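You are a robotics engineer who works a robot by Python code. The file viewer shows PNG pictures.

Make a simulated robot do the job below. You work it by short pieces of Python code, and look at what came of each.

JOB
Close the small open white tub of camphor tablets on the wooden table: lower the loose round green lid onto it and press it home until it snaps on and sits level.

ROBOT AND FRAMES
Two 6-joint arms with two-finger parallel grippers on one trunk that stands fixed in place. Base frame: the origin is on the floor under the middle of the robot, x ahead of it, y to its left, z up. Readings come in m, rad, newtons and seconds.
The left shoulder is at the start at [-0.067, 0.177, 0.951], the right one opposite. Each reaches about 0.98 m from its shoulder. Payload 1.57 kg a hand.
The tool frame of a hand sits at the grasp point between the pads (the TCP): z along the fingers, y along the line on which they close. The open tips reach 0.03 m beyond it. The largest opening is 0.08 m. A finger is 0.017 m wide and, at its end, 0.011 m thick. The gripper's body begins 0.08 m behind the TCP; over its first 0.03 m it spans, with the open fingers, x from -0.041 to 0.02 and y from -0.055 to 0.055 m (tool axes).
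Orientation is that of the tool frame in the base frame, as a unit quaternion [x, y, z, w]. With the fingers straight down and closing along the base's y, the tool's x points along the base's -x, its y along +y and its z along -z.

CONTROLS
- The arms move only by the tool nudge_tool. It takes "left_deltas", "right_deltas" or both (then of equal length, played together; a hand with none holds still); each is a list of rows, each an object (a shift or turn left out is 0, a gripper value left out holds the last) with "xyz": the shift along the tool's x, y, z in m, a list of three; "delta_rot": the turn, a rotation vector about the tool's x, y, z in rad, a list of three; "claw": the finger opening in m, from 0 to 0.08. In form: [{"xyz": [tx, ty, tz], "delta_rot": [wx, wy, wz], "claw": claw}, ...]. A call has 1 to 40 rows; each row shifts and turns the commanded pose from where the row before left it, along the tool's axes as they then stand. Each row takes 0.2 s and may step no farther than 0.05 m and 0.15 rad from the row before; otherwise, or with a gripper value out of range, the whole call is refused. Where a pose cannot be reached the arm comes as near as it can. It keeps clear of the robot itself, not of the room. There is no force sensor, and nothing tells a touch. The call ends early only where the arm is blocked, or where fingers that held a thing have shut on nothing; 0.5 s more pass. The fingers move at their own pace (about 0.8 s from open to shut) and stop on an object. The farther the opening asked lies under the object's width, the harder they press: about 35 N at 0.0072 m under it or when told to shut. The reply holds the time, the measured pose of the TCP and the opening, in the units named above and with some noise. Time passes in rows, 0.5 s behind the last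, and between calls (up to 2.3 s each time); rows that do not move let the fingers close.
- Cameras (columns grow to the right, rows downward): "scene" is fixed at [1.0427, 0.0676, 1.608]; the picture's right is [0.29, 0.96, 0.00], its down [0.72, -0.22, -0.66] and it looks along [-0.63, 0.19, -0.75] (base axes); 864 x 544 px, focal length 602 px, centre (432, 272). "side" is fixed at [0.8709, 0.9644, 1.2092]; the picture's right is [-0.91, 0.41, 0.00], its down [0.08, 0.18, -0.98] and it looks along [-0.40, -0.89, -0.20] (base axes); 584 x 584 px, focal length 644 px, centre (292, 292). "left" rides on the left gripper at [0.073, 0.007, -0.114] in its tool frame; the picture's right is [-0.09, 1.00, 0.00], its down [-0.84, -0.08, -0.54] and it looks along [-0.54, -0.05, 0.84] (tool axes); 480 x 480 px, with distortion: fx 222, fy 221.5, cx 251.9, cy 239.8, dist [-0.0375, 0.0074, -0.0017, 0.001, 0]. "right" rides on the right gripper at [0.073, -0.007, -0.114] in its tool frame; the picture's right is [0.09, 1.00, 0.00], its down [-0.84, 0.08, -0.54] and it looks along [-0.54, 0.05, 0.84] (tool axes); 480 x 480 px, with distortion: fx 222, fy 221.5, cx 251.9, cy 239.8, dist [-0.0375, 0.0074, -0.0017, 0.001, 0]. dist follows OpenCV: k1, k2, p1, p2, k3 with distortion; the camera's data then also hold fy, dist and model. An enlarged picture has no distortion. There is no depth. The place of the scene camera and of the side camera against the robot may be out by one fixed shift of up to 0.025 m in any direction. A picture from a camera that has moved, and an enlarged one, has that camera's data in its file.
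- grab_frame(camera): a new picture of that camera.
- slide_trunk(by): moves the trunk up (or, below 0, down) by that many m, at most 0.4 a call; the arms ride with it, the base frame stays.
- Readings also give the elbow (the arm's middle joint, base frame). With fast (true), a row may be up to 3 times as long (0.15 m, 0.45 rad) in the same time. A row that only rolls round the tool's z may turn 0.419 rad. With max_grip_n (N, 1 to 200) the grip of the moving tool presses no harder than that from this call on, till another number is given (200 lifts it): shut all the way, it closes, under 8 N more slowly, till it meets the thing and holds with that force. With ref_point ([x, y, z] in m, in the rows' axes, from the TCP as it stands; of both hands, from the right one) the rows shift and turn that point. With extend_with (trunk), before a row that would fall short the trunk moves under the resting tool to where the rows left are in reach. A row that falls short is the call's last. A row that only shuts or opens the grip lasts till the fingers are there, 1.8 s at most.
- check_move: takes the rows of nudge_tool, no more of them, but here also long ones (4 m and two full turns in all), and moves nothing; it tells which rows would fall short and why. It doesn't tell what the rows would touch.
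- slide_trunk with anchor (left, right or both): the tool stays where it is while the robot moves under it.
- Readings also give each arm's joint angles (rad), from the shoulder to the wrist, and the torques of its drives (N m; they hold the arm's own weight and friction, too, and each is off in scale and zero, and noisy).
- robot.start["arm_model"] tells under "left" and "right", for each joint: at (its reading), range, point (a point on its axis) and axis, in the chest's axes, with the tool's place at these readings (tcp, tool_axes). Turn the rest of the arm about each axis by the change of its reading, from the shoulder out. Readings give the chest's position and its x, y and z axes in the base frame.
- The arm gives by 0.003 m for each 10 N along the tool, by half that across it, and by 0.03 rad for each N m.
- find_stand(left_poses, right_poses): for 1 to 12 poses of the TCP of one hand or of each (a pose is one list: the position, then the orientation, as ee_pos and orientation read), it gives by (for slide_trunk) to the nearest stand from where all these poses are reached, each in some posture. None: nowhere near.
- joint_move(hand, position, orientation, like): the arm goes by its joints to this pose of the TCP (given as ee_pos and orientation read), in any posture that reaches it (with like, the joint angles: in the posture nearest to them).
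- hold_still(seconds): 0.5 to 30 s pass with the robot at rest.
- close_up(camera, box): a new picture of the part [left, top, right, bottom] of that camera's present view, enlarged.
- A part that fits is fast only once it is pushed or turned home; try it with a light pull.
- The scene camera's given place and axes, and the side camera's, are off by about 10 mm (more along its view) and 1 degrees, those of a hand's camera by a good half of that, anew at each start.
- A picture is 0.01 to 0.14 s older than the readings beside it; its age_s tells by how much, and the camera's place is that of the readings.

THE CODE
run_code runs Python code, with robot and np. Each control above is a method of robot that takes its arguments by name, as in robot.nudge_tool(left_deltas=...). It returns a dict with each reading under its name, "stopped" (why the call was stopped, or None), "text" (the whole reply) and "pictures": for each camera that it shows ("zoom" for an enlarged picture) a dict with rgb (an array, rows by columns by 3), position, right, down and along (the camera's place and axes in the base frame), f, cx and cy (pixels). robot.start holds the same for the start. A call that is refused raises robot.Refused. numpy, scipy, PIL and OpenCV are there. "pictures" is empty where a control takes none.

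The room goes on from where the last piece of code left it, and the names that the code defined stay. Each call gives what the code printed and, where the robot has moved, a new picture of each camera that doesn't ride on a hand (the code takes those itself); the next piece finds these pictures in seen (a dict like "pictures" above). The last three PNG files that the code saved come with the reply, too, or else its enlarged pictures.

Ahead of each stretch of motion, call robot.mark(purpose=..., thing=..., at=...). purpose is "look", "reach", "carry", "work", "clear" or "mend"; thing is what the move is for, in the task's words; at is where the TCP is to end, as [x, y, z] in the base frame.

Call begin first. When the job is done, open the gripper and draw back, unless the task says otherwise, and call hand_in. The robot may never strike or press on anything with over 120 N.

Request:
begin()

```text
The code runs in /workdir/runs/start0.
time_s: 0.0
left_ee_pos: [0.3051, 0.3992, 1.176]
left_orientation: [0.0, 1.0, 0.0, 0.0]
left_opening: 0.0798
left_joint angles: [0.653, -0.023, 0.0, 1.051, 0.103, 1.436, -0.66]
left_joint torques: [1.25, -11.74, 0.65, -8.75, 0.02, 0.0, -0.07]
left_elbow: [-0.0151, 0.1727, 1.2908]
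right_ee_pos: [0.4135, 0.0152, 1.2141]
right_orientation: [0.0, 1.0, 0.0, 0.001]
right_opening: 0.08
right_joint angles: [-0.454, 0.38, 0.0, 0.719, -0.075, 1.419, 0.459]
right_joint torques: [1.0, -18.35, -1.56, -8.04, 0.03, 0.04, 0.05]
right_elbow: [0.1004, -0.1201, 1.2478]
trunk travel left (down, up): [-0.235, 0.093]
chest position: [-0.096, 0.0003, 0.9574]
chest axes: [[0.9858, 0.0, -0.1679], [0.0, 1.0, 0.0], [0.1679, 0.0, 0.9858]]
at 0 s; pictures: scene, side
```

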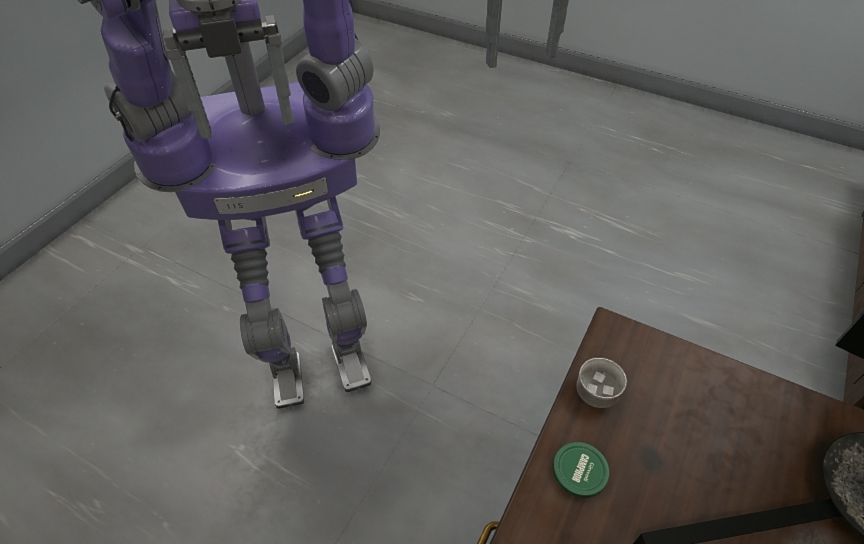

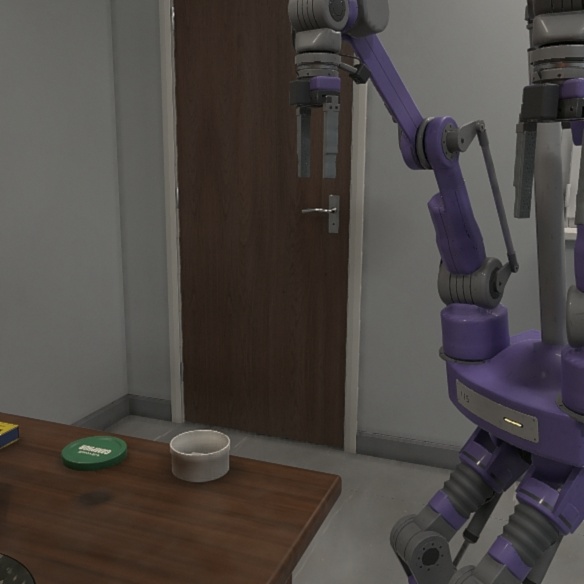

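```python
from PIL import Image
S=robot.start
print(S.keys())
for k,v in S['pictures'].items():
    print(k,{a:b for a,b in v.items() if a!='rgb'})
print(S['arm_model'])
z1=robot.close_up(camera='scene',box=[530,345,680,505])
z2=robot.close_up(camera='side',box=[50,400,250,510])
for n,z in (('a',z1),('b',z2)):
    p=z['pictures']['zoom'];print({a:b for a,b in p.items() if a!='rgb'},p['rgb'].shape)
    Image.fromarray(p['rgb']).save(n+'.png')
l=robot.grab_frame(camera='left')
p=l['pictures']['left'];print({a:b for a,b in p.items() if a!='rgb'},p['rgb'].shape)
Image.fromarray(p['rgb']).save('c.png')
```

```text
dict_keys(['stopped', 'text', 'time_s', 'left_ee_pos', 'left_orientation', 'left_opening', 'left_joint angles', 'left_joint torques', 'left_elbow', 'right_ee_pos', 'right_orientation', 'right_opening', 'right_joint angles', 'right_joint torques', 'right_elbow', 'trunk travel left (down, up)', 'chest position', 'chest axes', 'pictures', 'arm_model'])
scene {'position': array([1.0427, 0.0676, 1.608 ]), 'right': array([0.2917, 0.9565, 0.    ]), 'down': array([ 0.7205, -0.2197, -0.6577]), 'along': array([-0.6291,  0.1918, -0.7533]), 'f': 602.3, 'cx': 432.0, 'cy': 272.0, 'age_s': 0.093}
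right {'position': array([0.3402, 0.0078, 1.3289]), 'right': array([-0.0926,  0.9957,  0.0013]), 'down': array([0.8365, 0.0771, 0.5425]), 'along': array([ 0.5401,  0.0513, -0.8401]), 'f': 222.0, 'cx': 251.9, 'cy': 239.8, 'fy': 221.5, 'dist': array([-0.0375,  0.0074, -0.0017,  0.001 ,  0.    ]), 'model': 'radial', 'age_s': 0.103}
left {'position': array([0.2328, 0.4052, 1.2903]), 'right': array([9.230e-02, 9.957e-01, 2.000e-04]), 'down': array([ 0.8364, -0.0777,  0.5426]), 'along': array([ 0.5403, -0.0498, -0.84  ]), 'f': 222.0, 'cx': 251.9, 'cy': 239.8, 'fy': 221.5, 'dist': array([-0.0375,  0.0074, -0.0017,  0.001 ,  0.    ]), 'model': 'radial', 'age_s': 0.095}
side {'position': array([0.8709, 0.9644, 1.2092]), 'right': array([-0.9111,  0.4121,  0.    ]), 'down': array([ 0.0826,  0.1825, -0.9797]), 'along': array([-0.4038, -0.8927, -0.2003]), 'f': 644.0, 'cx': 292.0, 'cy': 292.0, 'age_s': 0.1}
{'left': {'at': [0.65258, -0.02217, 0.0, 1.05051, 0.10297, 1.43693, -0.65956], 'range': [[-2.25147, 2.25147], [-0.90757, 1.46608], [0.0, 0.0], [0.48869, 2.9147], [-2.86234, 2.86234], [-2.00713, 2.00713], [-3.00197, 3.00197]], 'point': [[0.03, 0.1766, -0.1619], [0.03, 0.1766, 0.0], [0.0282, 0.1752, 0.1029], [0.0239, 0.1719, 0.3431], [0.2424, 0.3389, 0.5006], [0.3218, 0.3996, 0.5006], [0.3327, 0.3996, 0.4365]], 'axis': [[0.0, 0.0, 1.0], [0.0, 0.0, 0.0], [0.0, 0.0, 0.0], [0.0, 0.0, 0.0], [-0.7945, -0.6073, 0.0], [-0.6041, 0.7903, -0.1028], [-0.1679, -0.0001, 0.9858]], 'slides': [False, False, False, False, False, False, False], 'tcp': [0.3587, 0.3996, 0.2837], 'tool_axes': [[-0.9858, 0.0, -0.1679], [0.0, 1.0, 0.0001], [0.1679, 0.0001, -0.9858]]}, 'right': {'at': [-0.45413, 0.38031, 0.0, 0.71925, -0.07487, 1.4186, 0.45972], 'range': [[-2.25147, 2.25147], [-0.90757, 1.46608], [0.0, 0.0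], [0.48869, 2.9147], [-2.86234, 2.86234], [-2.00713, 2.00713], [-3.00197, 3.00197]], 'point': [[0.03, -0.1766, -0.1619], [0.03, -0.1766, 0.0], [0.0643, -0.1598, 0.0956], [0.1445, -0.1207, 0.3187], [0.3321, -0.0291, 0.557], [0.4219, 0.0147, 0.557], [0.4329, 0.0147, 0.4929]], 'axis': [[0.0, 0.0, -1.0], [0.0, 0.0, 0.0], [0.0, 0.0, 0.0], [0.0, 0.0, 0.0], [0.8987, 0.4386, 0.0], [-0.4374, 0.8962, -0.0747], [0.1686, 0.0001, -0.9857]], 'slides': [False, False, False, False, False, False, False], 'tcp': [0.459, 0.0147, 0.3402], 'tool_axes': [[-0.9857, -0.0001, -0.1686], [-0.0001, 1.0, 0.0001], [0.1686, 0.0001, -0.9857]]}}
{'position': array([1.0427, 0.0676, 1.608 ]), 'right': array([0.2917, 0.9565, 0.    ]), 'down': array([ 0.7205, -0.2197, -0.6577]), 'along': array([-0.6291,  0.1918, -0.7533]), 'f': 2047.7, 'cx': -156.2, 'cy': -248.2, 'age_s': 0.093} (544, 864, 3)
{'position': array([0.8709, 0.9644, 1.2092]), 'right': array([-0.9111,  0.4121,  0.    ]), 'down': array([ 0.0826,  0.1825, -0.9797]), 'along': array([-0.4038, -0.8927, -0.2003]), 'f': 1880.4, 'cx': 706.6, 'cy': -184.0, 'age_s': 0.1} (584, 584, 3)
{'position': array([0.2328, 0.4052, 1.2903]), 'right': array([9.230e-02, 9.957e-01, 2.000e-04]), 'down': array([ 0.8364, -0.0777,  0.5426]), 'along': array([ 0.5403, -0.0498, -0.84  ]), 'f': 222.0, 'cx': 251.9, 'cy': 239.8, 'fy': 221.5, 'dist': array([-0.0375,  0.0074, -0.0017,  0.001 ,  0.    ]), 'model': 'radial', 'age_s': 0.095} (480, 480, 3)
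at 0 s; pictures: a.png, b.png, c.png
```

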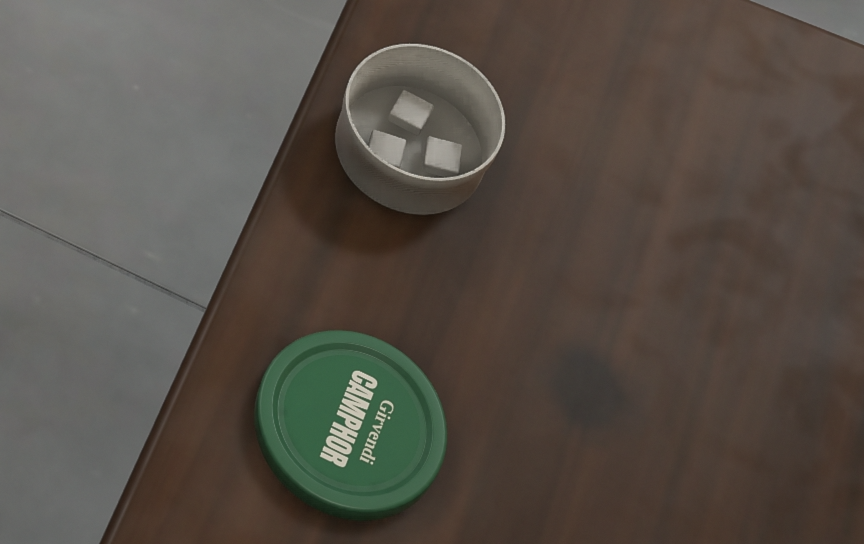

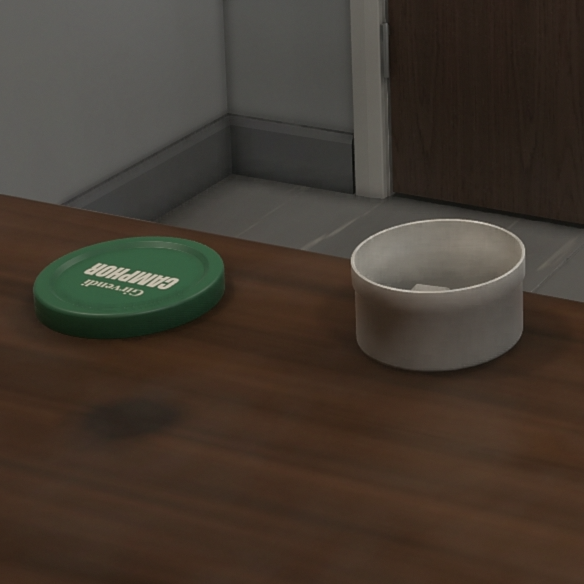

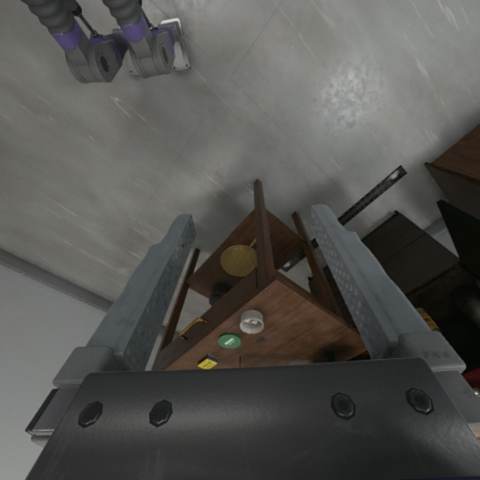

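```python
import cv2, pickle
from scipy.optimize import least_squares
from scipy.spatial.transform import Rotation as R
def zoom(cam,box,name=None):
    p=robot.close_up(camera=cam,box=box)['pictures']['zoom']
    if name: Image.fromarray(p['rgb']).save(name+'.png')
    return p
def ray(p,u,v):
    if 'dist' in p:
        K=np.array([[p['f'],0,p['cx']],[0,p.get('fy',p['f']),p['cy']],[0,0,1]])
        x,y=cv2.undistortPoints(np.array([[[u,v]]],float),K,np.array(p['dist']))[0,0]
    else:
        x=(u-p['cx'])/p['f'];y=(v-p['cy'])/p['f']
    d=x*np.array(p['right'])+y*np.array(p['down'])+np.array(p['along'])
    return np.array(p['position']),d/np.linalg.norm(d)
def proj(p,X):
    X=np.atleast_2d(X)-p['position']
    c=np.stack([X@p['right'],X@p['down'],X@p['along']],1)
    if 'dist' in p:
        K=np.array([[p['f'],0,p['cx']],[0,p.get('fy',p['f']),p['cy']],[0,0,1]])
        return cv2.projectPoints(c,np.zeros(3),np.zeros(3),K,np.array(p['dist']))[0][:,0]
    return np.stack([p['cx']+p['f']*c[:,0]/c[:,2],p['cy']+p['f']*c[:,1]/c[:,2]],1)
def tri(rs):
    A=np.zeros((3,3));b=np.zeros(3)
    for o,d in rs:
        M=np.eye(3)-np.outer(d,d);A+=M;b+=M@o
    X=np.linalg.solve(A,b)
    return X,[np.linalg.norm(np.cross(X-o,d)) for o,d in rs]
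a=z1['pictures']['zoom'];b=z2['pictures']['zoom'];c=l['pictures']['left']
print('tub',tri([ray(a,425,111),ray(b,438,255)]))
print('lid',tri([ray(a,352,420),ray(b,129,276)]))
print('tub',tri([ray(a,425,111),ray(b,438,255),ray(c,252,325)]))
print('lid',tri([ray(a,352,420),ray(b,129,276),ray(c,230,341)]))
sc_tub=zoom('scene',[560,345,645,420],'a')
sc_lid=zoom('scene',[540,430,625,505],'b')
lz=zoom('left',[200,290,280,370],'c')
```

```text
tub (array([0.71515141, 0.39563502, 0.93911032]), [np.float64(0.003788751088763788), np.float64(0.0037887510887636916)])
lid (array([0.8077358 , 0.32289606, 0.91789718]), [np.float64(0.0053897612947872925), np.float64(0.005389761294787176)])
tub (array([0.71417125, 0.37884723, 0.93921756]), [np.float64(0.016050756818080623), np.float64(0.00851528293862582), np.float64(0.017950057317736932)])
lid (array([0.80720598, 0.30685985, 0.91936057]), [np.float64(0.016226592387957473), np.float64(0.008733572902091546), np.float64(0.017550558407984106)])
at 0 s; pictures: a.png, b.png, c.png
```

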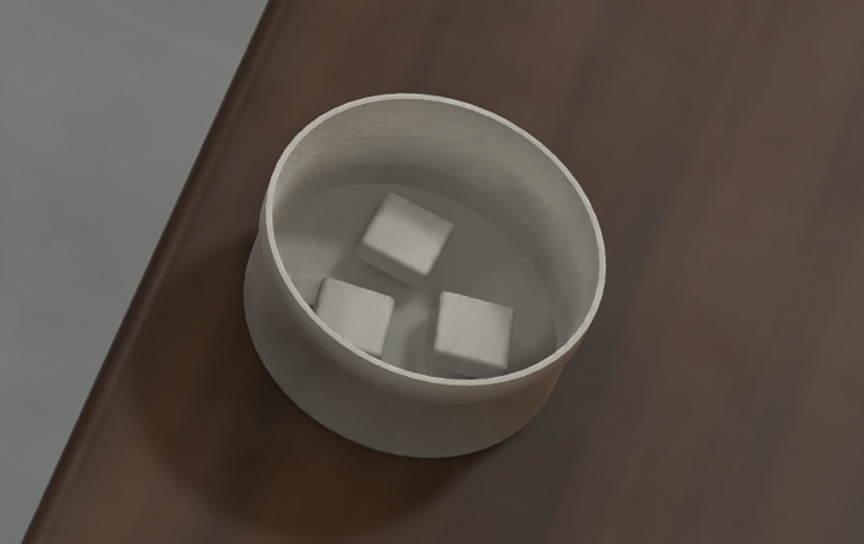

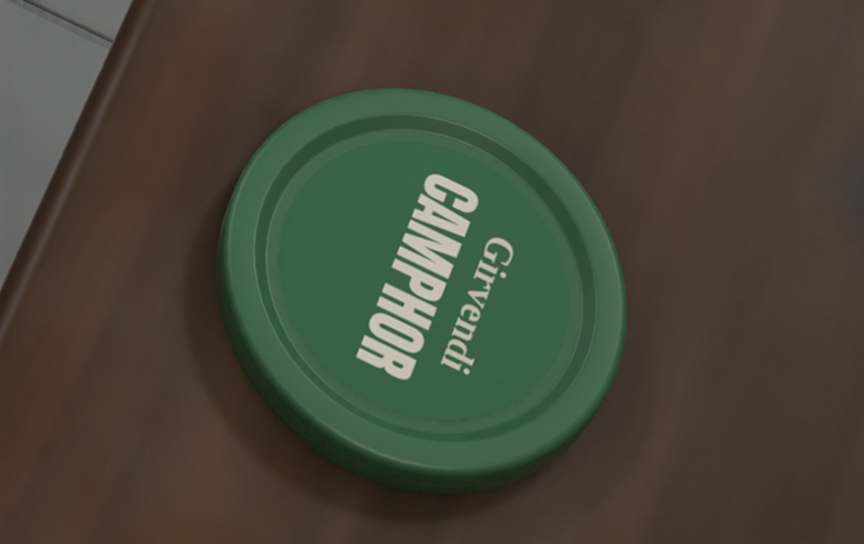

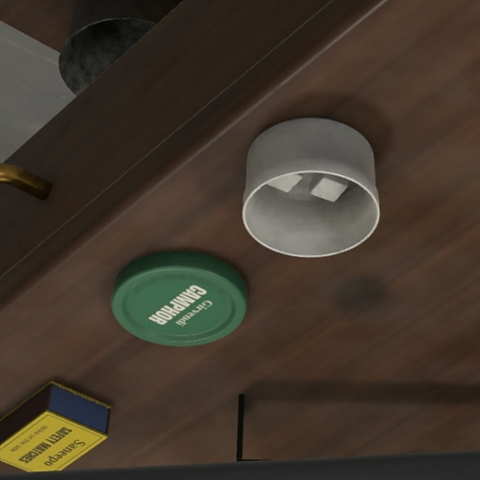

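```python
sd_tub=zoom('side',[152,407,248,503],'a')
sd_lid=zoom('side',[47,405,143,501],'b')
rp=robot.grab_frame(camera='right')['pictures']['right'];Image.fromarray(rp['rgb']).save('c.png')
```

```text
at 0 s; pictures: a.png, b.png, c.png
```

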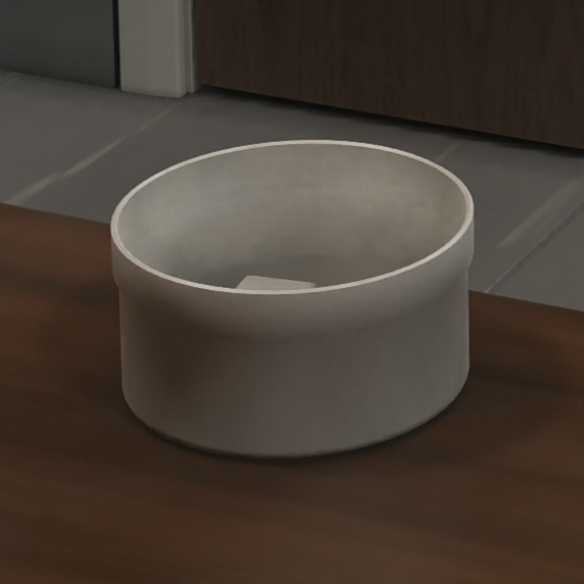

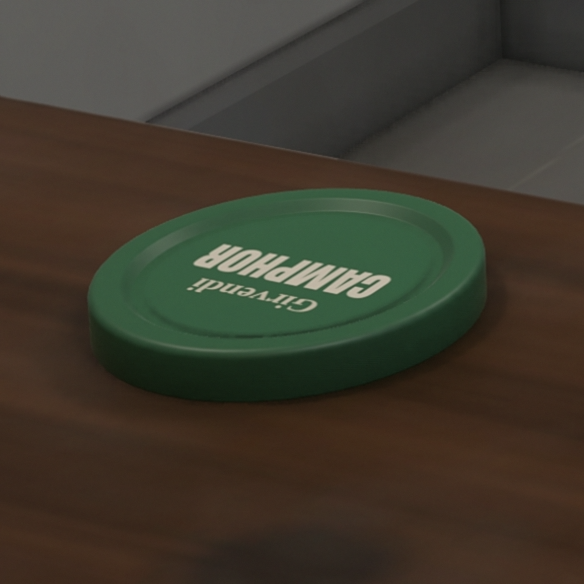

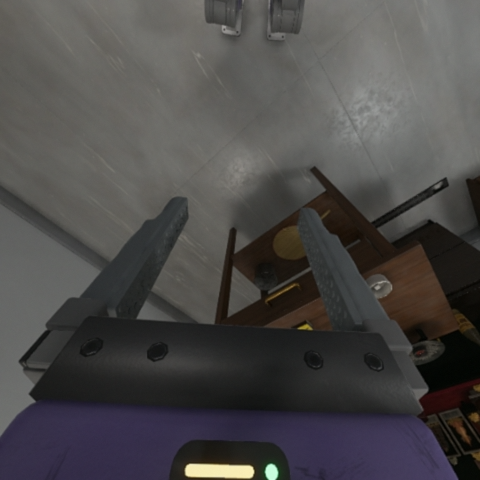

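```python
Rdown=R.from_quat([0,1,0,0])
def ori(yaw,tilt):
    # tilt>0: fingers point outward (away from robot)
    return R.from_euler('z',yaw)*R.from_euler('y',-tilt)*Rdown
lid0=np.array([0.805,0.30,0.915]);tub0=np.array([0.712,0.372,0.94])
for tilt in (0,10,20,30,40,50,60):
    o=ori(np.radians(10),np.radians(tilt)); z=o.as_matrix()[:,2]
    P=[list(lid0-0.025*z)+list(o.as_quat()),list(tub0-0.025*z+[0,0,0.03])+list(o.as_quat())]
    for nm,pp in (('lid',P[:1]),('tub',P[1:])):
        try:
            r=robot.find_stand(left_poses=pp); print(tilt,nm,r['text'])
        except Exception as e: print(tilt,nm,e)
```

```text
0 lid by: None
0 tub by: None
10 lid by: None
10 tub by: None
20 lid by: None
20 tub by: None
30 lid by: None
30 tub by: 0.0
40 lid by: None
40 tub by: 0.0
50 lid by: 0.0
50 tub by: 0.0
60 lid by: 0.0
60 tub by: 0.0
at 0 s; pictures: scene, side
```

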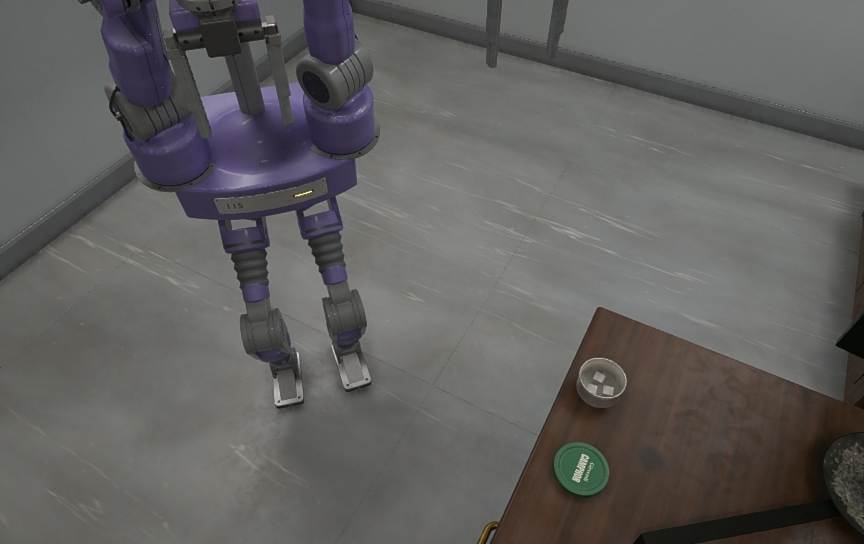

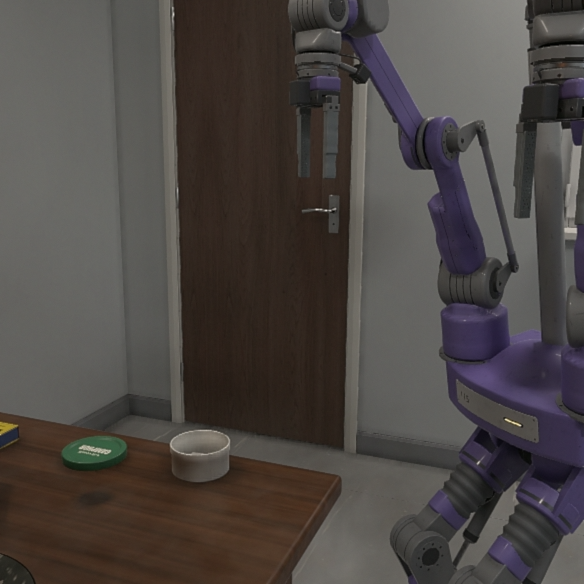

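```python
sd_rf=zoom('side',[260,70,380,190],'a')
sd_lf=zoom('side',[434,85,584,235],'b')
sc_lf=zoom('scene',[460,0,604,90],'c')
```

```text
at 0 s; pictures: a.png, b.png, c.png
```

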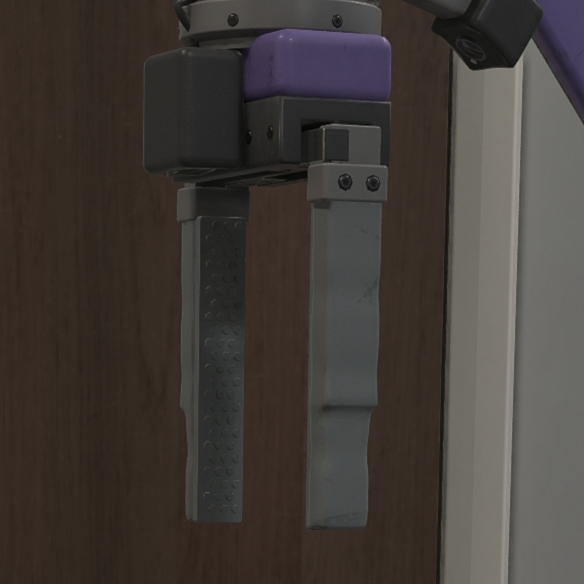

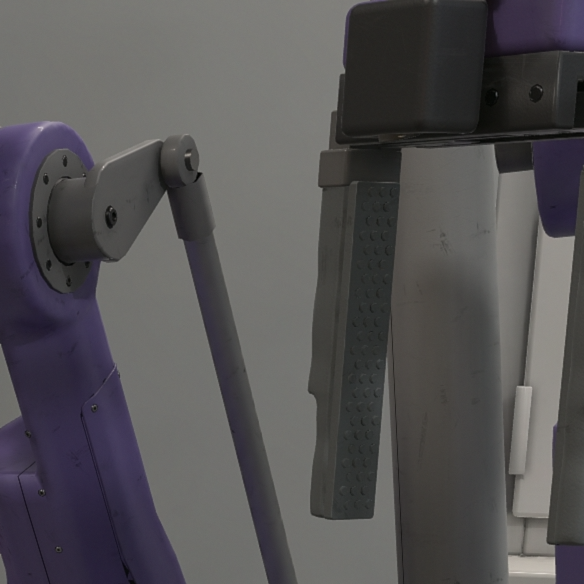

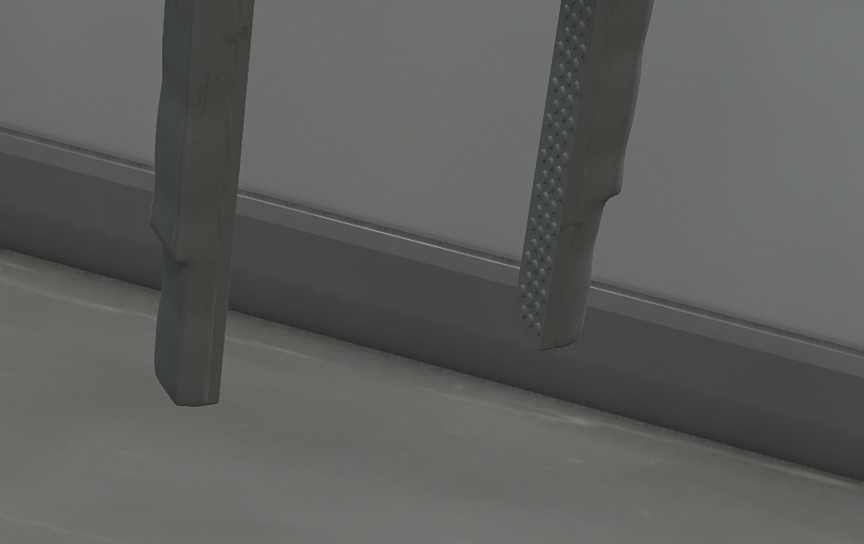

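```python
sc_rf=zoom('scene',[140,0,330,150],'a')
lf=zoom('left',[120,170,400,450],'b')
lf2=zoom('left',[160,160,350,350],'c')
```

```text
at 0 s; pictures: a.png, b.png, c.png
```

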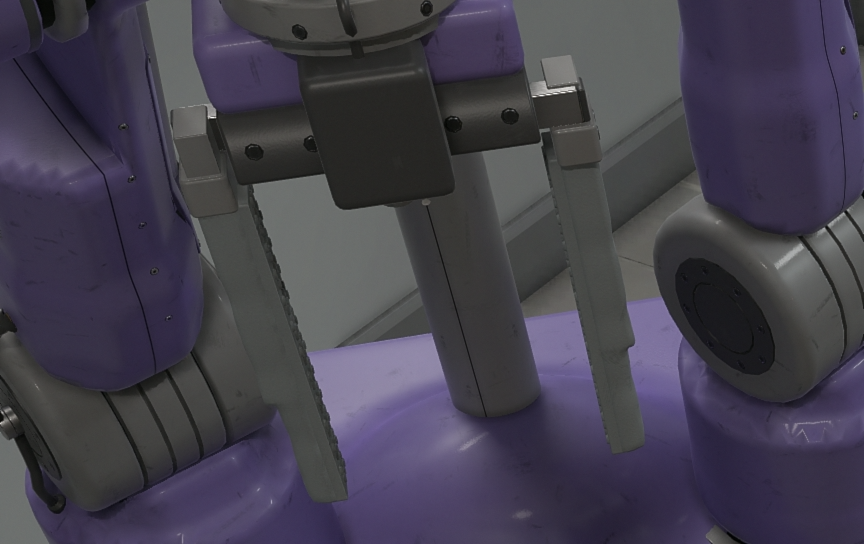

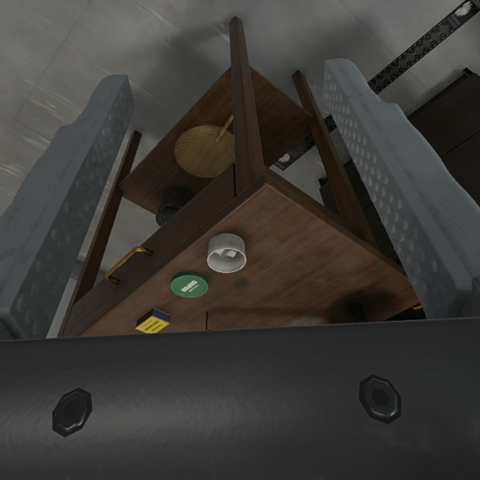

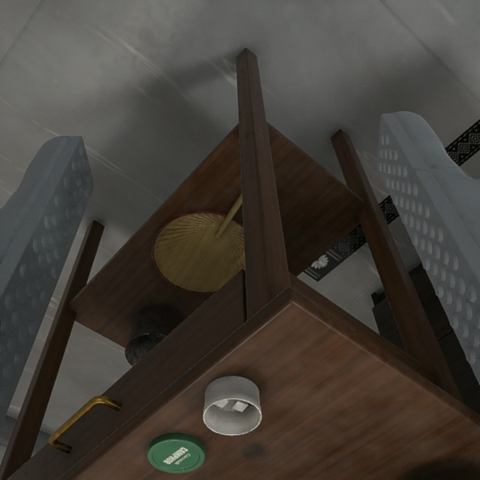

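```python
from scipy.ndimage import map_coordinates, gaussian_filter
def pose(r,h='left'): return np.array(r[h+'_ee_pos']),R.from_quat(r[h+'_orientation'])
PL,PR=pose(S,'left'),pose(S,'right')
def tw(P,x): return P[0]+P[1].apply(x)
w=0.0085
fix=[('scene',sc_lf,tw(PL,[-w,-.04,.03]),(219,403)),('scene',sc_lf,tw(PL,[-w,.04,.03]),(540,350)),('scene',sc_lf,tw(PL,[w,.04,.03]),(521,316)),
('scene',sc_rf,tw(PR,[-w,-.04,.03]),(347,499)),('scene',sc_rf,tw(PR,[-w,.04,.03]),(614,453)),
('side',sd_rf,tw(PR,[-w,-.04,.03]),(198,521)),('side',sd_rf,tw(PR,[w,-.04,.03]),(242,522)),('side',sd_rf,tw(PR,[-w,.04,.03]),(306,526)),
('side',sd_lf,tw(PL,[-w,-.04,.03]),(332,519)),('side',sd_lf,tw(PL,[w,-.04,.03]),(373,517)),('side',sd_lf,tw(PL,[-w,.04,.03]),(547,543)),
('left',lf2,tw(PL,[w,-.04,.03]),(82,136)),('left',lf2,tw(PL,[w,.04,.03]),(381,113)),('left',lf2,tw(PL,[-w,-.04,.03]),(94,180)),('left',lf2,tw(PL,[-w,.04,.03]),(378,160))]
for n,p,X,uv in fix: print(n,proj(p,X)[0].round(1),uv,p['f'])
def edge_pts(p,pts,n=72,rad=6,chan=None,sign=-1):
    # refine the ellipse through rough pts; sign -1: gets darker outward
    e=cv2.fitEllipse(np.array(pts,np.float32)); (cx,cy),(A,B),an=e; an=np.radians(an)
    im=p['rgb'].astype(float); g=im.mean(2) if chan is None else chan(im)
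    g=gaussian_filter(g,0.8); out=[]
    Rm=np.array([[np.cos(an),-np.sin(an)],[np.sin(an),np.cos(an)]])
    for t in np.linspace(0,2*np.pi,n,endpoint=False):
        q=np.array([cx,cy])+Rm@[A/2*np.cos(t),B/2*np.sin(t)]
        nn=Rm@[np.cos(t)/A,np.sin(t)/B];nn/=np.linalg.norm(nn)
        s=np.arange(-rad,rad+.01,.25); P=q+s[:,None]*nn
        v=map_coordinates(g,[P[:,1],P[:,0]],order=3);d=np.gradient(v)*sign
        out.append(P[np.argmax(d)])
    return np.array(out)
def show(p,name,*sets,sc=1):
    im=p['rgb'].copy()
    if sc!=1: im=cv2.resize(im,None,fx=sc,fy=sc,interpolation=cv2.INTER_CUBIC)
    cols=[(255,0,0),(0,255,255),(255,255,0),(255,0,255),(0,0,255),(255,128,0)]
    for i,s in enumerate(sets):
        for q in s:
            if np.all(np.abs(q)<5000): cv2.circle(im,(int(round(((q[0]+.5)*sc-.5)*16)),int(round(((q[1]+.5)*sc-.5)*16))),16,cols[i%6],-1,cv2.LINE_AA,4)
    Image.fromarray(im).save(name+'.png')
e_sc=edge_pts(sc_tub,[(266,210),(300,132),(400,93),(520,128),(606,268),(560,355),(460,385),(330,335)])
e_sd=edge_pts(sd_tub,[(111,226),(170,166),(305,140),(420,158),(474,210),(400,272),(260,293),(160,277)])
e_l=edge_pts(lz,[(242,212),(270,178),(312,170),(360,183),(380,212),(355,247),(310,257),(262,243)],rad=4)
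show(sc_tub,'a',e_sc);show(sd_tub,'b',e_sd);show(lz,'c',e_l)
```

```text
scene [109.5 435.9] (219, 403) 3613.7
scene [419.6 384.5] (540, 350) 3613.7
scene [392.3 349.7] (521, 316) 3613.7
scene [296.1 519.1] (347, 499) 2184.3
scene [550.8 475. ] (614, 453) 2184.3
side [159.5 514.7] (198, 521) 3134.0
side [204.6 514.3] (242, 522) 3134.0
side [263.3 520. ] (306, 526) 3134.0
side [279.7 501.1] (332, 519) 2507.2
side [321.9 499.3] (373, 517) 2507.2
side [480.9 522.1] (547, 543) 2507.2
left [ 93.2 125.8] (82, 136) 551.1
left [374.6 101.6] (381, 113) 551.1
left [106.  176.8] (94, 180) 551.1
left [371.9 155.2] (378, 160) 551.1
at 0 s; pictures: a.png, b.png, c.png
```

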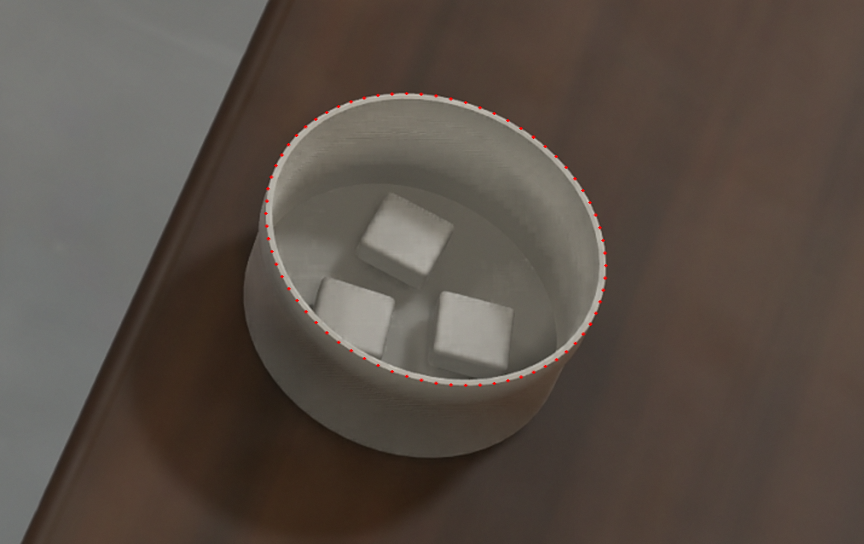

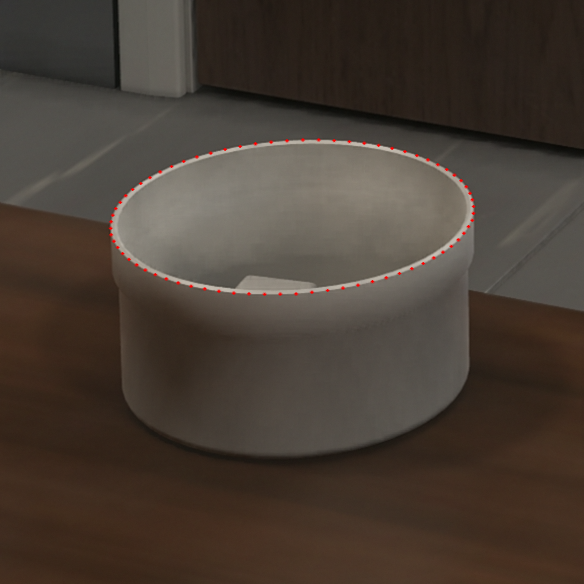

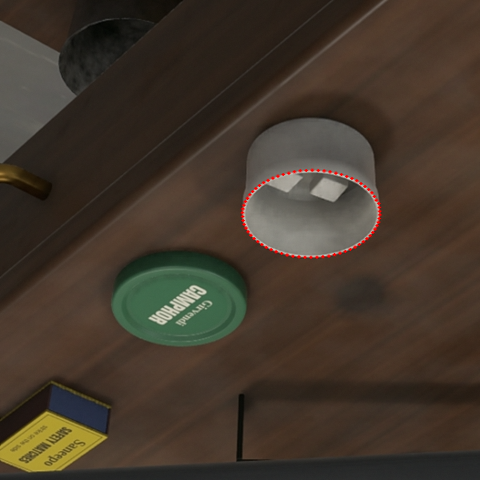

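```python
def green_contour(p,thr=0.0,step=6):
    im=gaussian_filter(p['rgb'].astype(float),(1,1,0))
    g=(im[...,1]-im[...,0])/(im[...,1]+im[...,0]+6)
    m=((g>0.07+thr)&(im[...,1]>im[...,2]*1.08)).astype(np.uint8)
    cs,_=cv2.findContours(m,cv2.RETR_EXTERNAL,cv2.CHAIN_APPROX_NONE)
    c=max(cs,key=cv2.contourArea)[:,0].astype(float)
    return c[::step]
g_sc=green_contour(sc_lid,step=16);g_sd=green_contour(sd_lid,step=12);g_l=green_contour(lz,step=5)
def corr(p,x,P=None):
    # x: shift(3), rotvec(3); in tool axes when P is given
    q=dict(p); t=np.array(x[:3]); rv=np.array(x[3:6])
    if P is not None: t=P[1].apply(t); rv=P[1].apply(rv)
    r=R.from_rotvec(rv); q['position']=np.array(p['position'])+t
    for k in ('right','down','along'): q[k]=r.apply(p[k])
    return q
TH=np.linspace(0,2*np.pi,180,endpoint=False)
def circ(c,r,Rm=None):
    q=np.stack([r*np.cos(TH),r*np.sin(TH),0*TH],1)
    if Rm is not None: q=Rm.apply(q)
    return np.array(c)+q
ND=np.stack([np.cos(TH),np.sin(TH)],1)
def hull_res(p,X,pts):
    uv=proj(p,X); h=(uv@ND.T).max(0)
    return (pts@ND.T-h).max(1)
def lidpts(c,r,h,Rm=None):
    # c: centre of bottom
    up=np.array([0,0,1.]) if Rm is None else Rm.apply([0,0,1.])
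    return np.vstack([circ(c,r,Rm),circ(c+up*(h-0.001),r,Rm),circ(c+up*(h-0.0003),r-0.0003,Rm),circ(c+up*h,r-0.001,Rm)])
tb_sd=np.array([(125,402),(160,434),(220,453),(280,457),(350,449),(420,423),(460,390),(469,340),(120,330)],float)
tb_sc=np.array([(244,300),(256,355),(300,411),(360,445),(430,457),(490,447),(535,415)],float)
def res(x):
    C={'scene':lambda p:corr(p,x[0:6]),'side':lambda p:corr(p,x[6:12]),'left':lambda p:corr(p,x[12:18],PL)}
    tub=x[18:21];rt=x[21];lid=x[22:25];rl,hl=x[25:27];sh=x[27:30];rb=x[30]
    r=[]
    for n,p,X,uv in fix: r+=list((proj(C[n](p),X)[0]-uv)/3)
    for n,p,e in (('scene',sc_tub,e_sc),('side',sd_tub,e_sd),('left',lz,e_l)): r+=list(hull_res(C[n](p),circ(tub,rt),e)/2)
    for n,p,e in (('scene',sc_lid,g_sc),('side',sd_lid,g_sd),('left',lz,g_l)): r+=list(hull_res(C[n](p),lidpts(lid,rl,hl),e)/3)
    for n,p,e in (('scene',sc_tub,tb_sc),('side',sd_tub,tb_sd)): r+=list(hull_res(C[n](p),np.vstack([circ(tub,rb),circ([tub[0],tub[1],lid[2]+0.0005],rb)]),e)/3)
    r+=list((x[0:3]-sh)/.01)+list((x[6:9]-sh)/.01)+list(sh/.015)+list(x[3:6]/.015)+list(x[9:12]/.015)+list(x[12:15]/.005)+list(x[15:18]/.009)
    return np.array(r)
x0=np.r_[np.zeros(18),.71,.37,.94,.03,.80,.30,.91,.033,.008,0,0,0,.029]
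f=least_squares(res,x0,x_scale=0.01,loss='soft_l1');x=f.x
sd=np.sqrt(np.diag(np.linalg.inv(f.jac.T@f.jac)))
np.set_printoptions(precision=4,suppress=True,linewidth=150)
for nm,s in (('scene',slice(0,6)),('side',slice(6,12)),('left',slice(12,18)),('tub',slice(18,22)),('lid',slice(22,27)),('sh',slice(27,31))): print(nm,x[s],sd[s])
print(f.fun[:30]*3, f.cost)
X1=x.copy()
show(sc_lid,'a',g_sc,proj(corr(sc_lid,x[:6]),lidpts(x[22:25],*x[25:27]))[::3]);show(sd_lid,'b',g_sd,proj(corr(sd_lid,x[6:12]),lidpts(x[22:25],*x[25:27]))[::3]);show(lz,'c',g_l)
```

```text
scene [-0.0178 -0.0131 -0.0104 -0.0016 -0.0063  0.0099] [0.003  0.0036 0.0024 0.0029 0.0035 0.0035]
side [-0.0051 -0.0184  0.0015  0.003   0.0069  0.0093] [0.003  0.002  0.0017 0.0016 0.0018 0.0029]
left [-0.0024 -0.002   0.0086 -0.0085  0.0025 -0.0192] [0.001  0.0007 0.0016 0.0042 0.0029 0.0037]
tub [0.7084 0.3711 0.9392 0.0289] [0.0012 0.0013 0.001  0.0001]
lid [0.8009 0.3017 0.9107 0.0318 0.0085] [0.0014 0.0016 0.0011 0.0001 0.0002]
sh [-0.0087 -0.0133 -0.0033  0.0277] [0.0084 0.0076 0.0078 0.0002]
[ 4.9056 -1.0891  0.2425  1.1079 -9.3829 -0.5724  3.8905 -1.0643 -3.471   1.3352 -0.8482 -0.0507  0.9616 -1.1148 -2.491   1.677   1.2459 -0.3982
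  3.4268  0.0034 -3.2061  0.0234  0.3105 -5.5933 -0.4271 -3.8127  1.3724  4.2649 -1.7499  5.1937] 25.344842049608197
at 0 s; pictures: a.png, b.png, c.png
```

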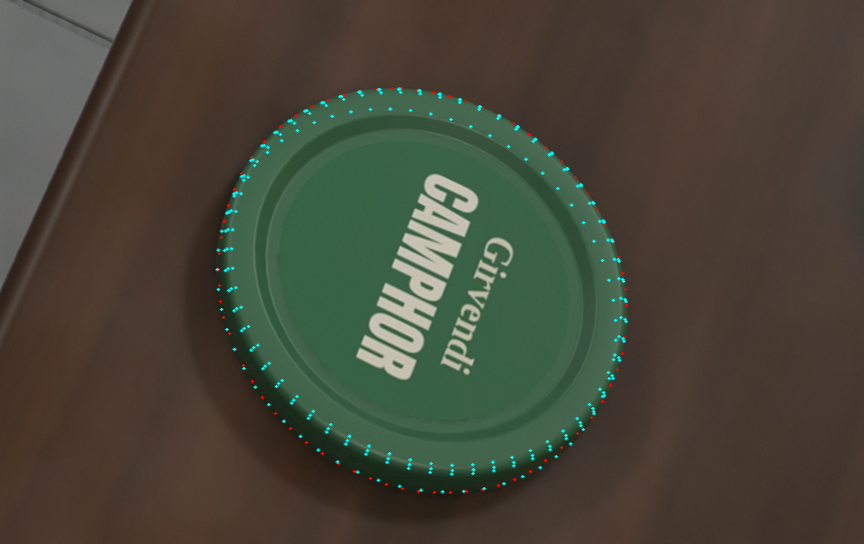

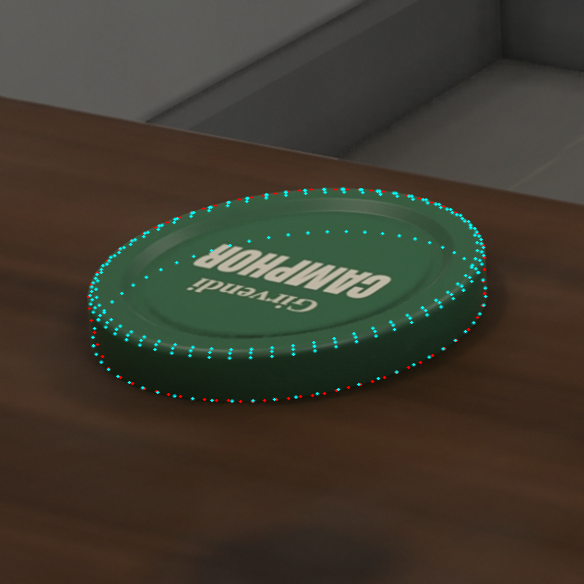

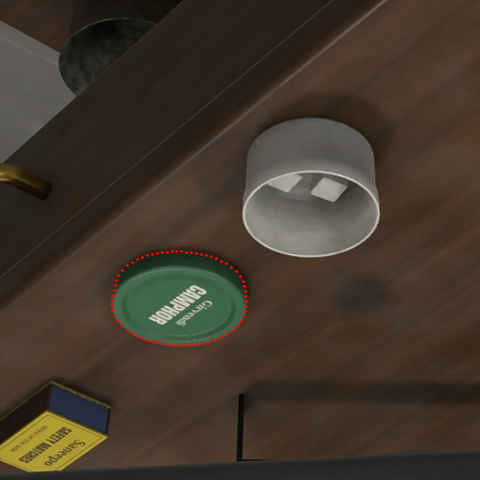

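```python
from scipy.spatial.transform import Slerp
from scipy.interpolate import CubicSpline
tub=X1[18:21].copy();lid=X1[22:25].copy()
sc0=corr(S['pictures']['scene'],X1[:6])
def onz(p,u,v,z):
    o,d=ray(p,u,v);return o+d*(z-o[2])/d[2]
print('table edge',onz(sc0,600,308,lid[2]),onz(sc0,494,540,lid[2]),onz(sc0,850,404,lid[2]))
G=np.array([0.0085,0,0.03])
def rows_from(P0,poses,claws=None):
    rows=[];p,r=P0
    for i,(q,s) in enumerate(poses):
        row={'xyz':[float(v) for v in r.inv().apply(q-p)],'delta_rot':[float(v) for v in (r.inv()*s).as_rotvec()]}
        if claws is not None and claws[i] is not None: row['claw']=float(claws[i])
        rows.append(row);p,r=q,s
    return rows
def ease(n):
    t=np.arange(1,n+1)/n; return 0.5-0.5*np.cos(np.pi*t)
def path(P0,P1,n,ctrl=()):
    sl=Slerp([0,1],R.concatenate([P0[1],P1[1]]));out=[]
    for s in ease(n):
        pts=[P0[0]]+[np.array(c) for c in ctrl]+[P1[0]]
        while len(pts)>1: pts=[a*(1-s)+b*s for a,b in zip(pts[:-1],pts[1:])]
        out.append((pts[0],sl(min(s,1.0))))
    return out
cmd=PL
for tilt in (44,46,48,50,52):
    o=ori(np.radians(9),np.radians(tilt))
    Pg=(lid+[0,0,0.0012]-o.apply(G),o); Pp=(Pg[0]+[-0.008,0,0.028],o)
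    rows=rows_from(cmd,path(cmd,Pp,18,[Pp[0]+[-0.06,0,0.10]])+path(Pp,Pg,4)+[(Pg[0]+[0,0,.04],o),(Pg[0]+[0.006,0,0],o)])
    print(tilt,robot.check_move(left_deltas=rows)['text'])
```

```text
table edge [0.5901 0.4332 0.9107] [0.8454 0.1777 0.9107] [0.8181 0.6673 0.9107]
44 every row is in reach
46 every row is in reach
48 every row is in reach
50 every row is in reach
52 every row is in reach
at 0 s; pictures: scene, side
```

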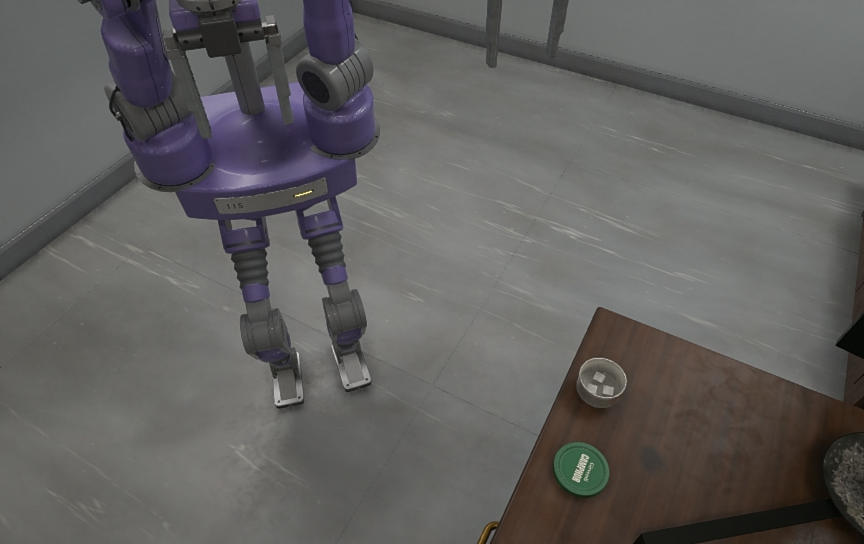

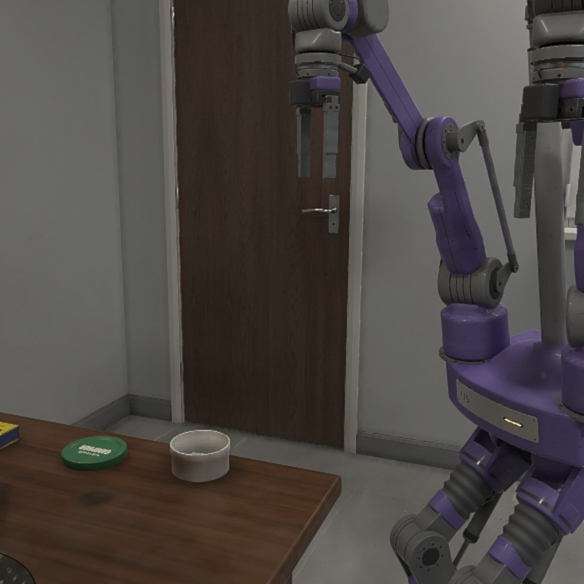

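```python
TILT=np.radians(47)
o=ori(np.radians(9),TILT)
Pg=(lid+[0,0,0.0012]-o.apply(G),o); Pp=(Pg[0]+[-0.006,0,0.024],o)
ps=path(cmd,Pp,21,[Pp[0]+[-0.10,0,0.11]])
rows=rows_from(cmd,ps)
print(max(np.linalg.norm(r['xyz']) for r in rows),max(np.linalg.norm(r['delta_rot']) for r in rows))
assert max(np.linalg.norm(r['xyz']) for r in rows)<0.05
print(robot.check_move(left_deltas=rows)['text'])
robot.mark(purpose='reach',thing='green lid',at=[float(v) for v in Pg[0]])
def go(ps,claws=None,**k):
    global cmd,last
    last=robot.nudge_tool(left_deltas=rows_from(cmd,ps,claws),**k)
    cmd=ps[-1];P=pose(last)
    print('stopped',last['stopped'],'t',last['time_s'],'pos',P[0],'err mm',(P[0]-cmd[0])*1000,'rot err',(P[1]*cmd[1].inv()).as_rotvec(),'open',last['left_opening'])
    print('q',last['left_joint angles'],'tau',last['left_joint torques'],'chest',last['chest position'])
    return last
r1=go(ps)
print(r1['text'])
def zoom_at(cam,X,hw,name,x=None):
    x=X1 if x is None else x
    if cam=='left':
        p=robot.grab_frame(camera='left')['pictures']['left'];p=corr(p,x[12:18],pose(last))
    else: p=corr(S['pictures'][cam],x[:6] if cam=='scene' else x[6:12])
    u,v=proj(p,X)[0];k=544/864 if cam=='scene' else 1
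    return zoom(cam,[int(u-hw),int(v-hw*k),int(u+hw),int(v+hw*k)],name)
A1=zoom_at('scene',lid+[0,0,.02],90,'a');B1=zoom_at('side',lid+[0,0,.02],60,'b');C1=zoom_at('left',lid+[0,0,.01],100,'c')
```

```text
0.04341183767113182 0.0623525786111785
every row is in reach
stopped None t 4.6 pos [0.7783 0.2993 0.9613] err mm [-0.6166  0.1729 -1.2437] rot err [-0.0025  0.0006 -0.0009] open 0.0798
q [0.15, 0.782, 0.0, 1.473, 0.023, 0.586, 0.009] tau [0.92, -26.57, 0.52, -10.12, 0.05, -0.63, -0.15] chest [-0.0961, 0.0004, 0.9574]
time_s: 4.6
left_ee_pos: [0.7783, 0.2993, 0.9613]
left_orientation: [-0.072, 0.914, 0.03, 0.397]
left_opening: 0.0798
left_joint angles: [0.15, 0.782, 0.0, 1.473, 0.023, 0.586, 0.009]
left_joint torques: [0.92, -26.57, 0.52, -10.12, 0.05, -0.63, -0.15]
left_elbow: [0.209, 0.2112, 1.1508]
right_ee_pos: [0.4133, 0.0153, 1.2141]
right_orientation: [0.0, 1.0, 0.0, 0.001]
right_opening: 0.08
right_joint angles: [-0.454, 0.38, 0.0, 0.719, -0.075, 1.419, 0.459]
right_joint torques: [1.11, -18.18, -1.43, -8.27, 0.06, 0.03, 0.03]
right_elbow: [0.1004, -0.1201, 1.2478]
left joints allow a turn about the tool's z of: [2.967, -2.967]
trunk travel left (down, up): [-0.235, 0.093]
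chest position: [-0.0961, 0.0004, 0.9574]
chest axes: [[0.9858, 0.0, -0.1678], [0.0, 1.0, -0.0001], [0.1678, 0.0001, 0.9858]]
at 5 s; pictures: scene, side, a.png, b.png, c.png
```

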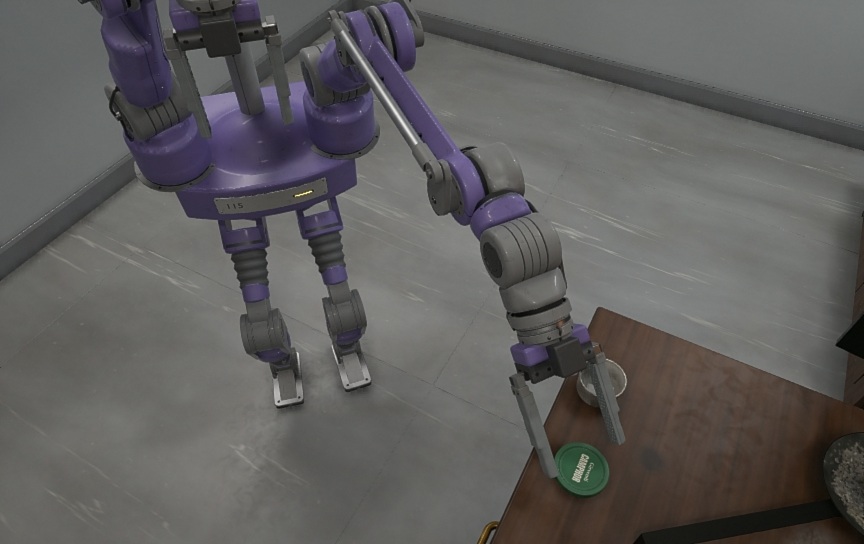

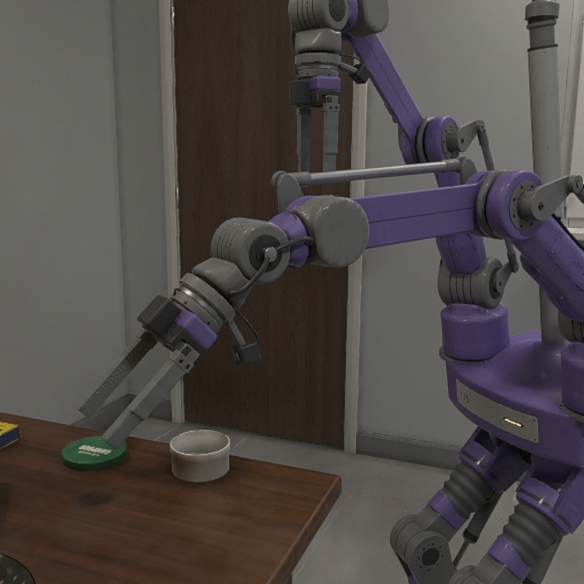

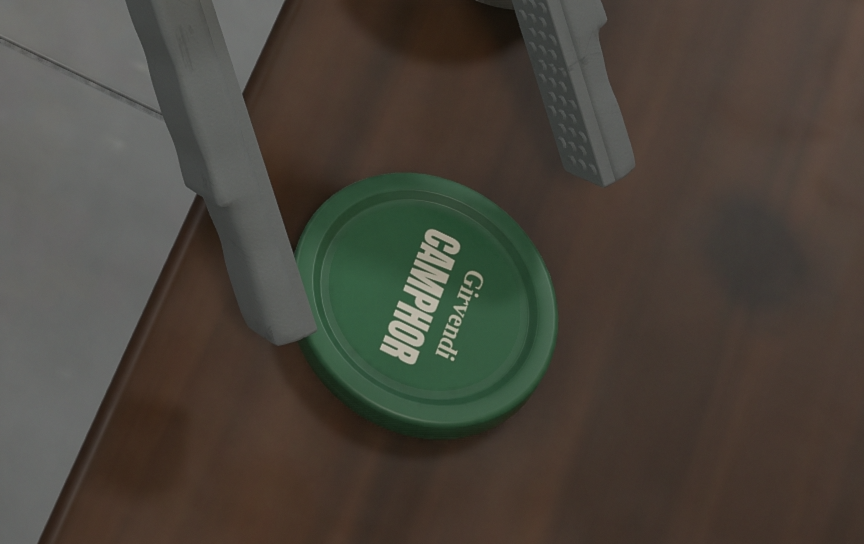

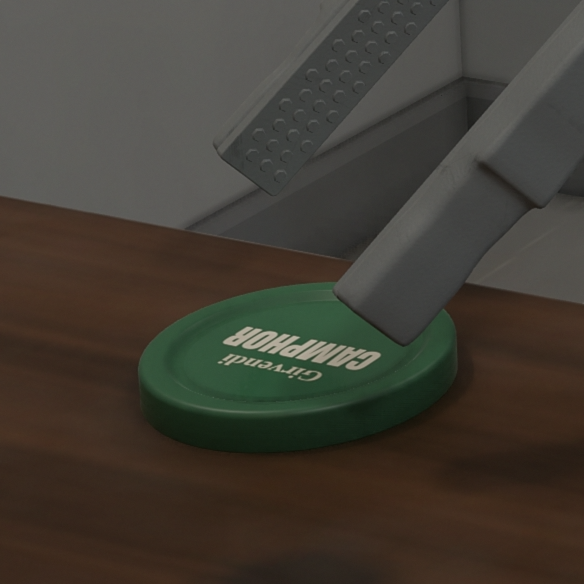

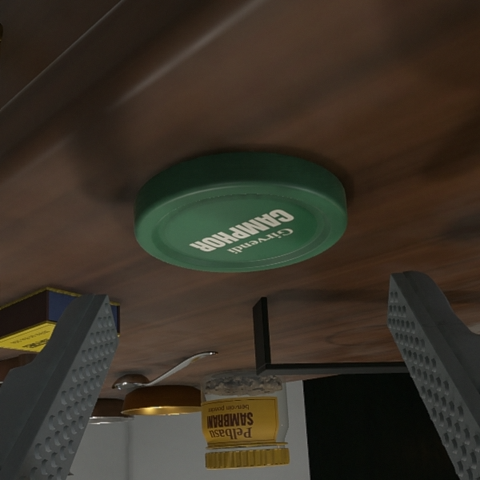

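```python
P1=pose(r1)
H1=robot.grab_frame(camera='left');h1=H1['pictures']['left'];Image.fromarray(h1['rgb']).save('a.png')
print([k for k in H1.keys()])
T1=zoom_at('left',tub-[0,0,.01],60,'b') if False else None
print(proj(corr(h1,X1[12:18],P1),tub))
g_c1=green_contour(C1,step=6)
show(C1,'c',g_c1,proj(corr(C1,X1[12:18],P1),lidpts(lid,*X1[25:27]))[::3])
fix2=[('scene',A1,P1,(-1,-1),(317,331)),('scene',A1,P1,(-1,1),(605,186)),('scene',A1,P1,(1,1),(563,170)),
('side',B1,P1,(-1,-1),(221,157)),('side',B1,P1,(1,-1),(273,196)),('side',B1,P1,(-1,1),(332,291))]
for n,p,P,s,uv in fix2: print(n,proj(corr(p,X1[:6] if n=='scene' else X1[6:12]),tw(P,[s[0]*w,s[1]*.0408,.03]))[0],uv,p['f'])
```

```text
['stopped', 'text', 'taken', 'pictures']
[[488.4519 134.4337]]
scene [317.3359 335.2632] (317, 331) 2874.0
scene [605.391  192.6873] (605, 186) 2874.0
scene [564.3426 174.1803] (563, 170) 2874.0
side [216.7578 162.3865] (221, 157) 3134.0
side [273.3578 204.6735] (273, 196) 3134.0
side [327.1611 297.6356] (332, 291) 3134.0
at 5 s; pictures: a.png, c.png
```

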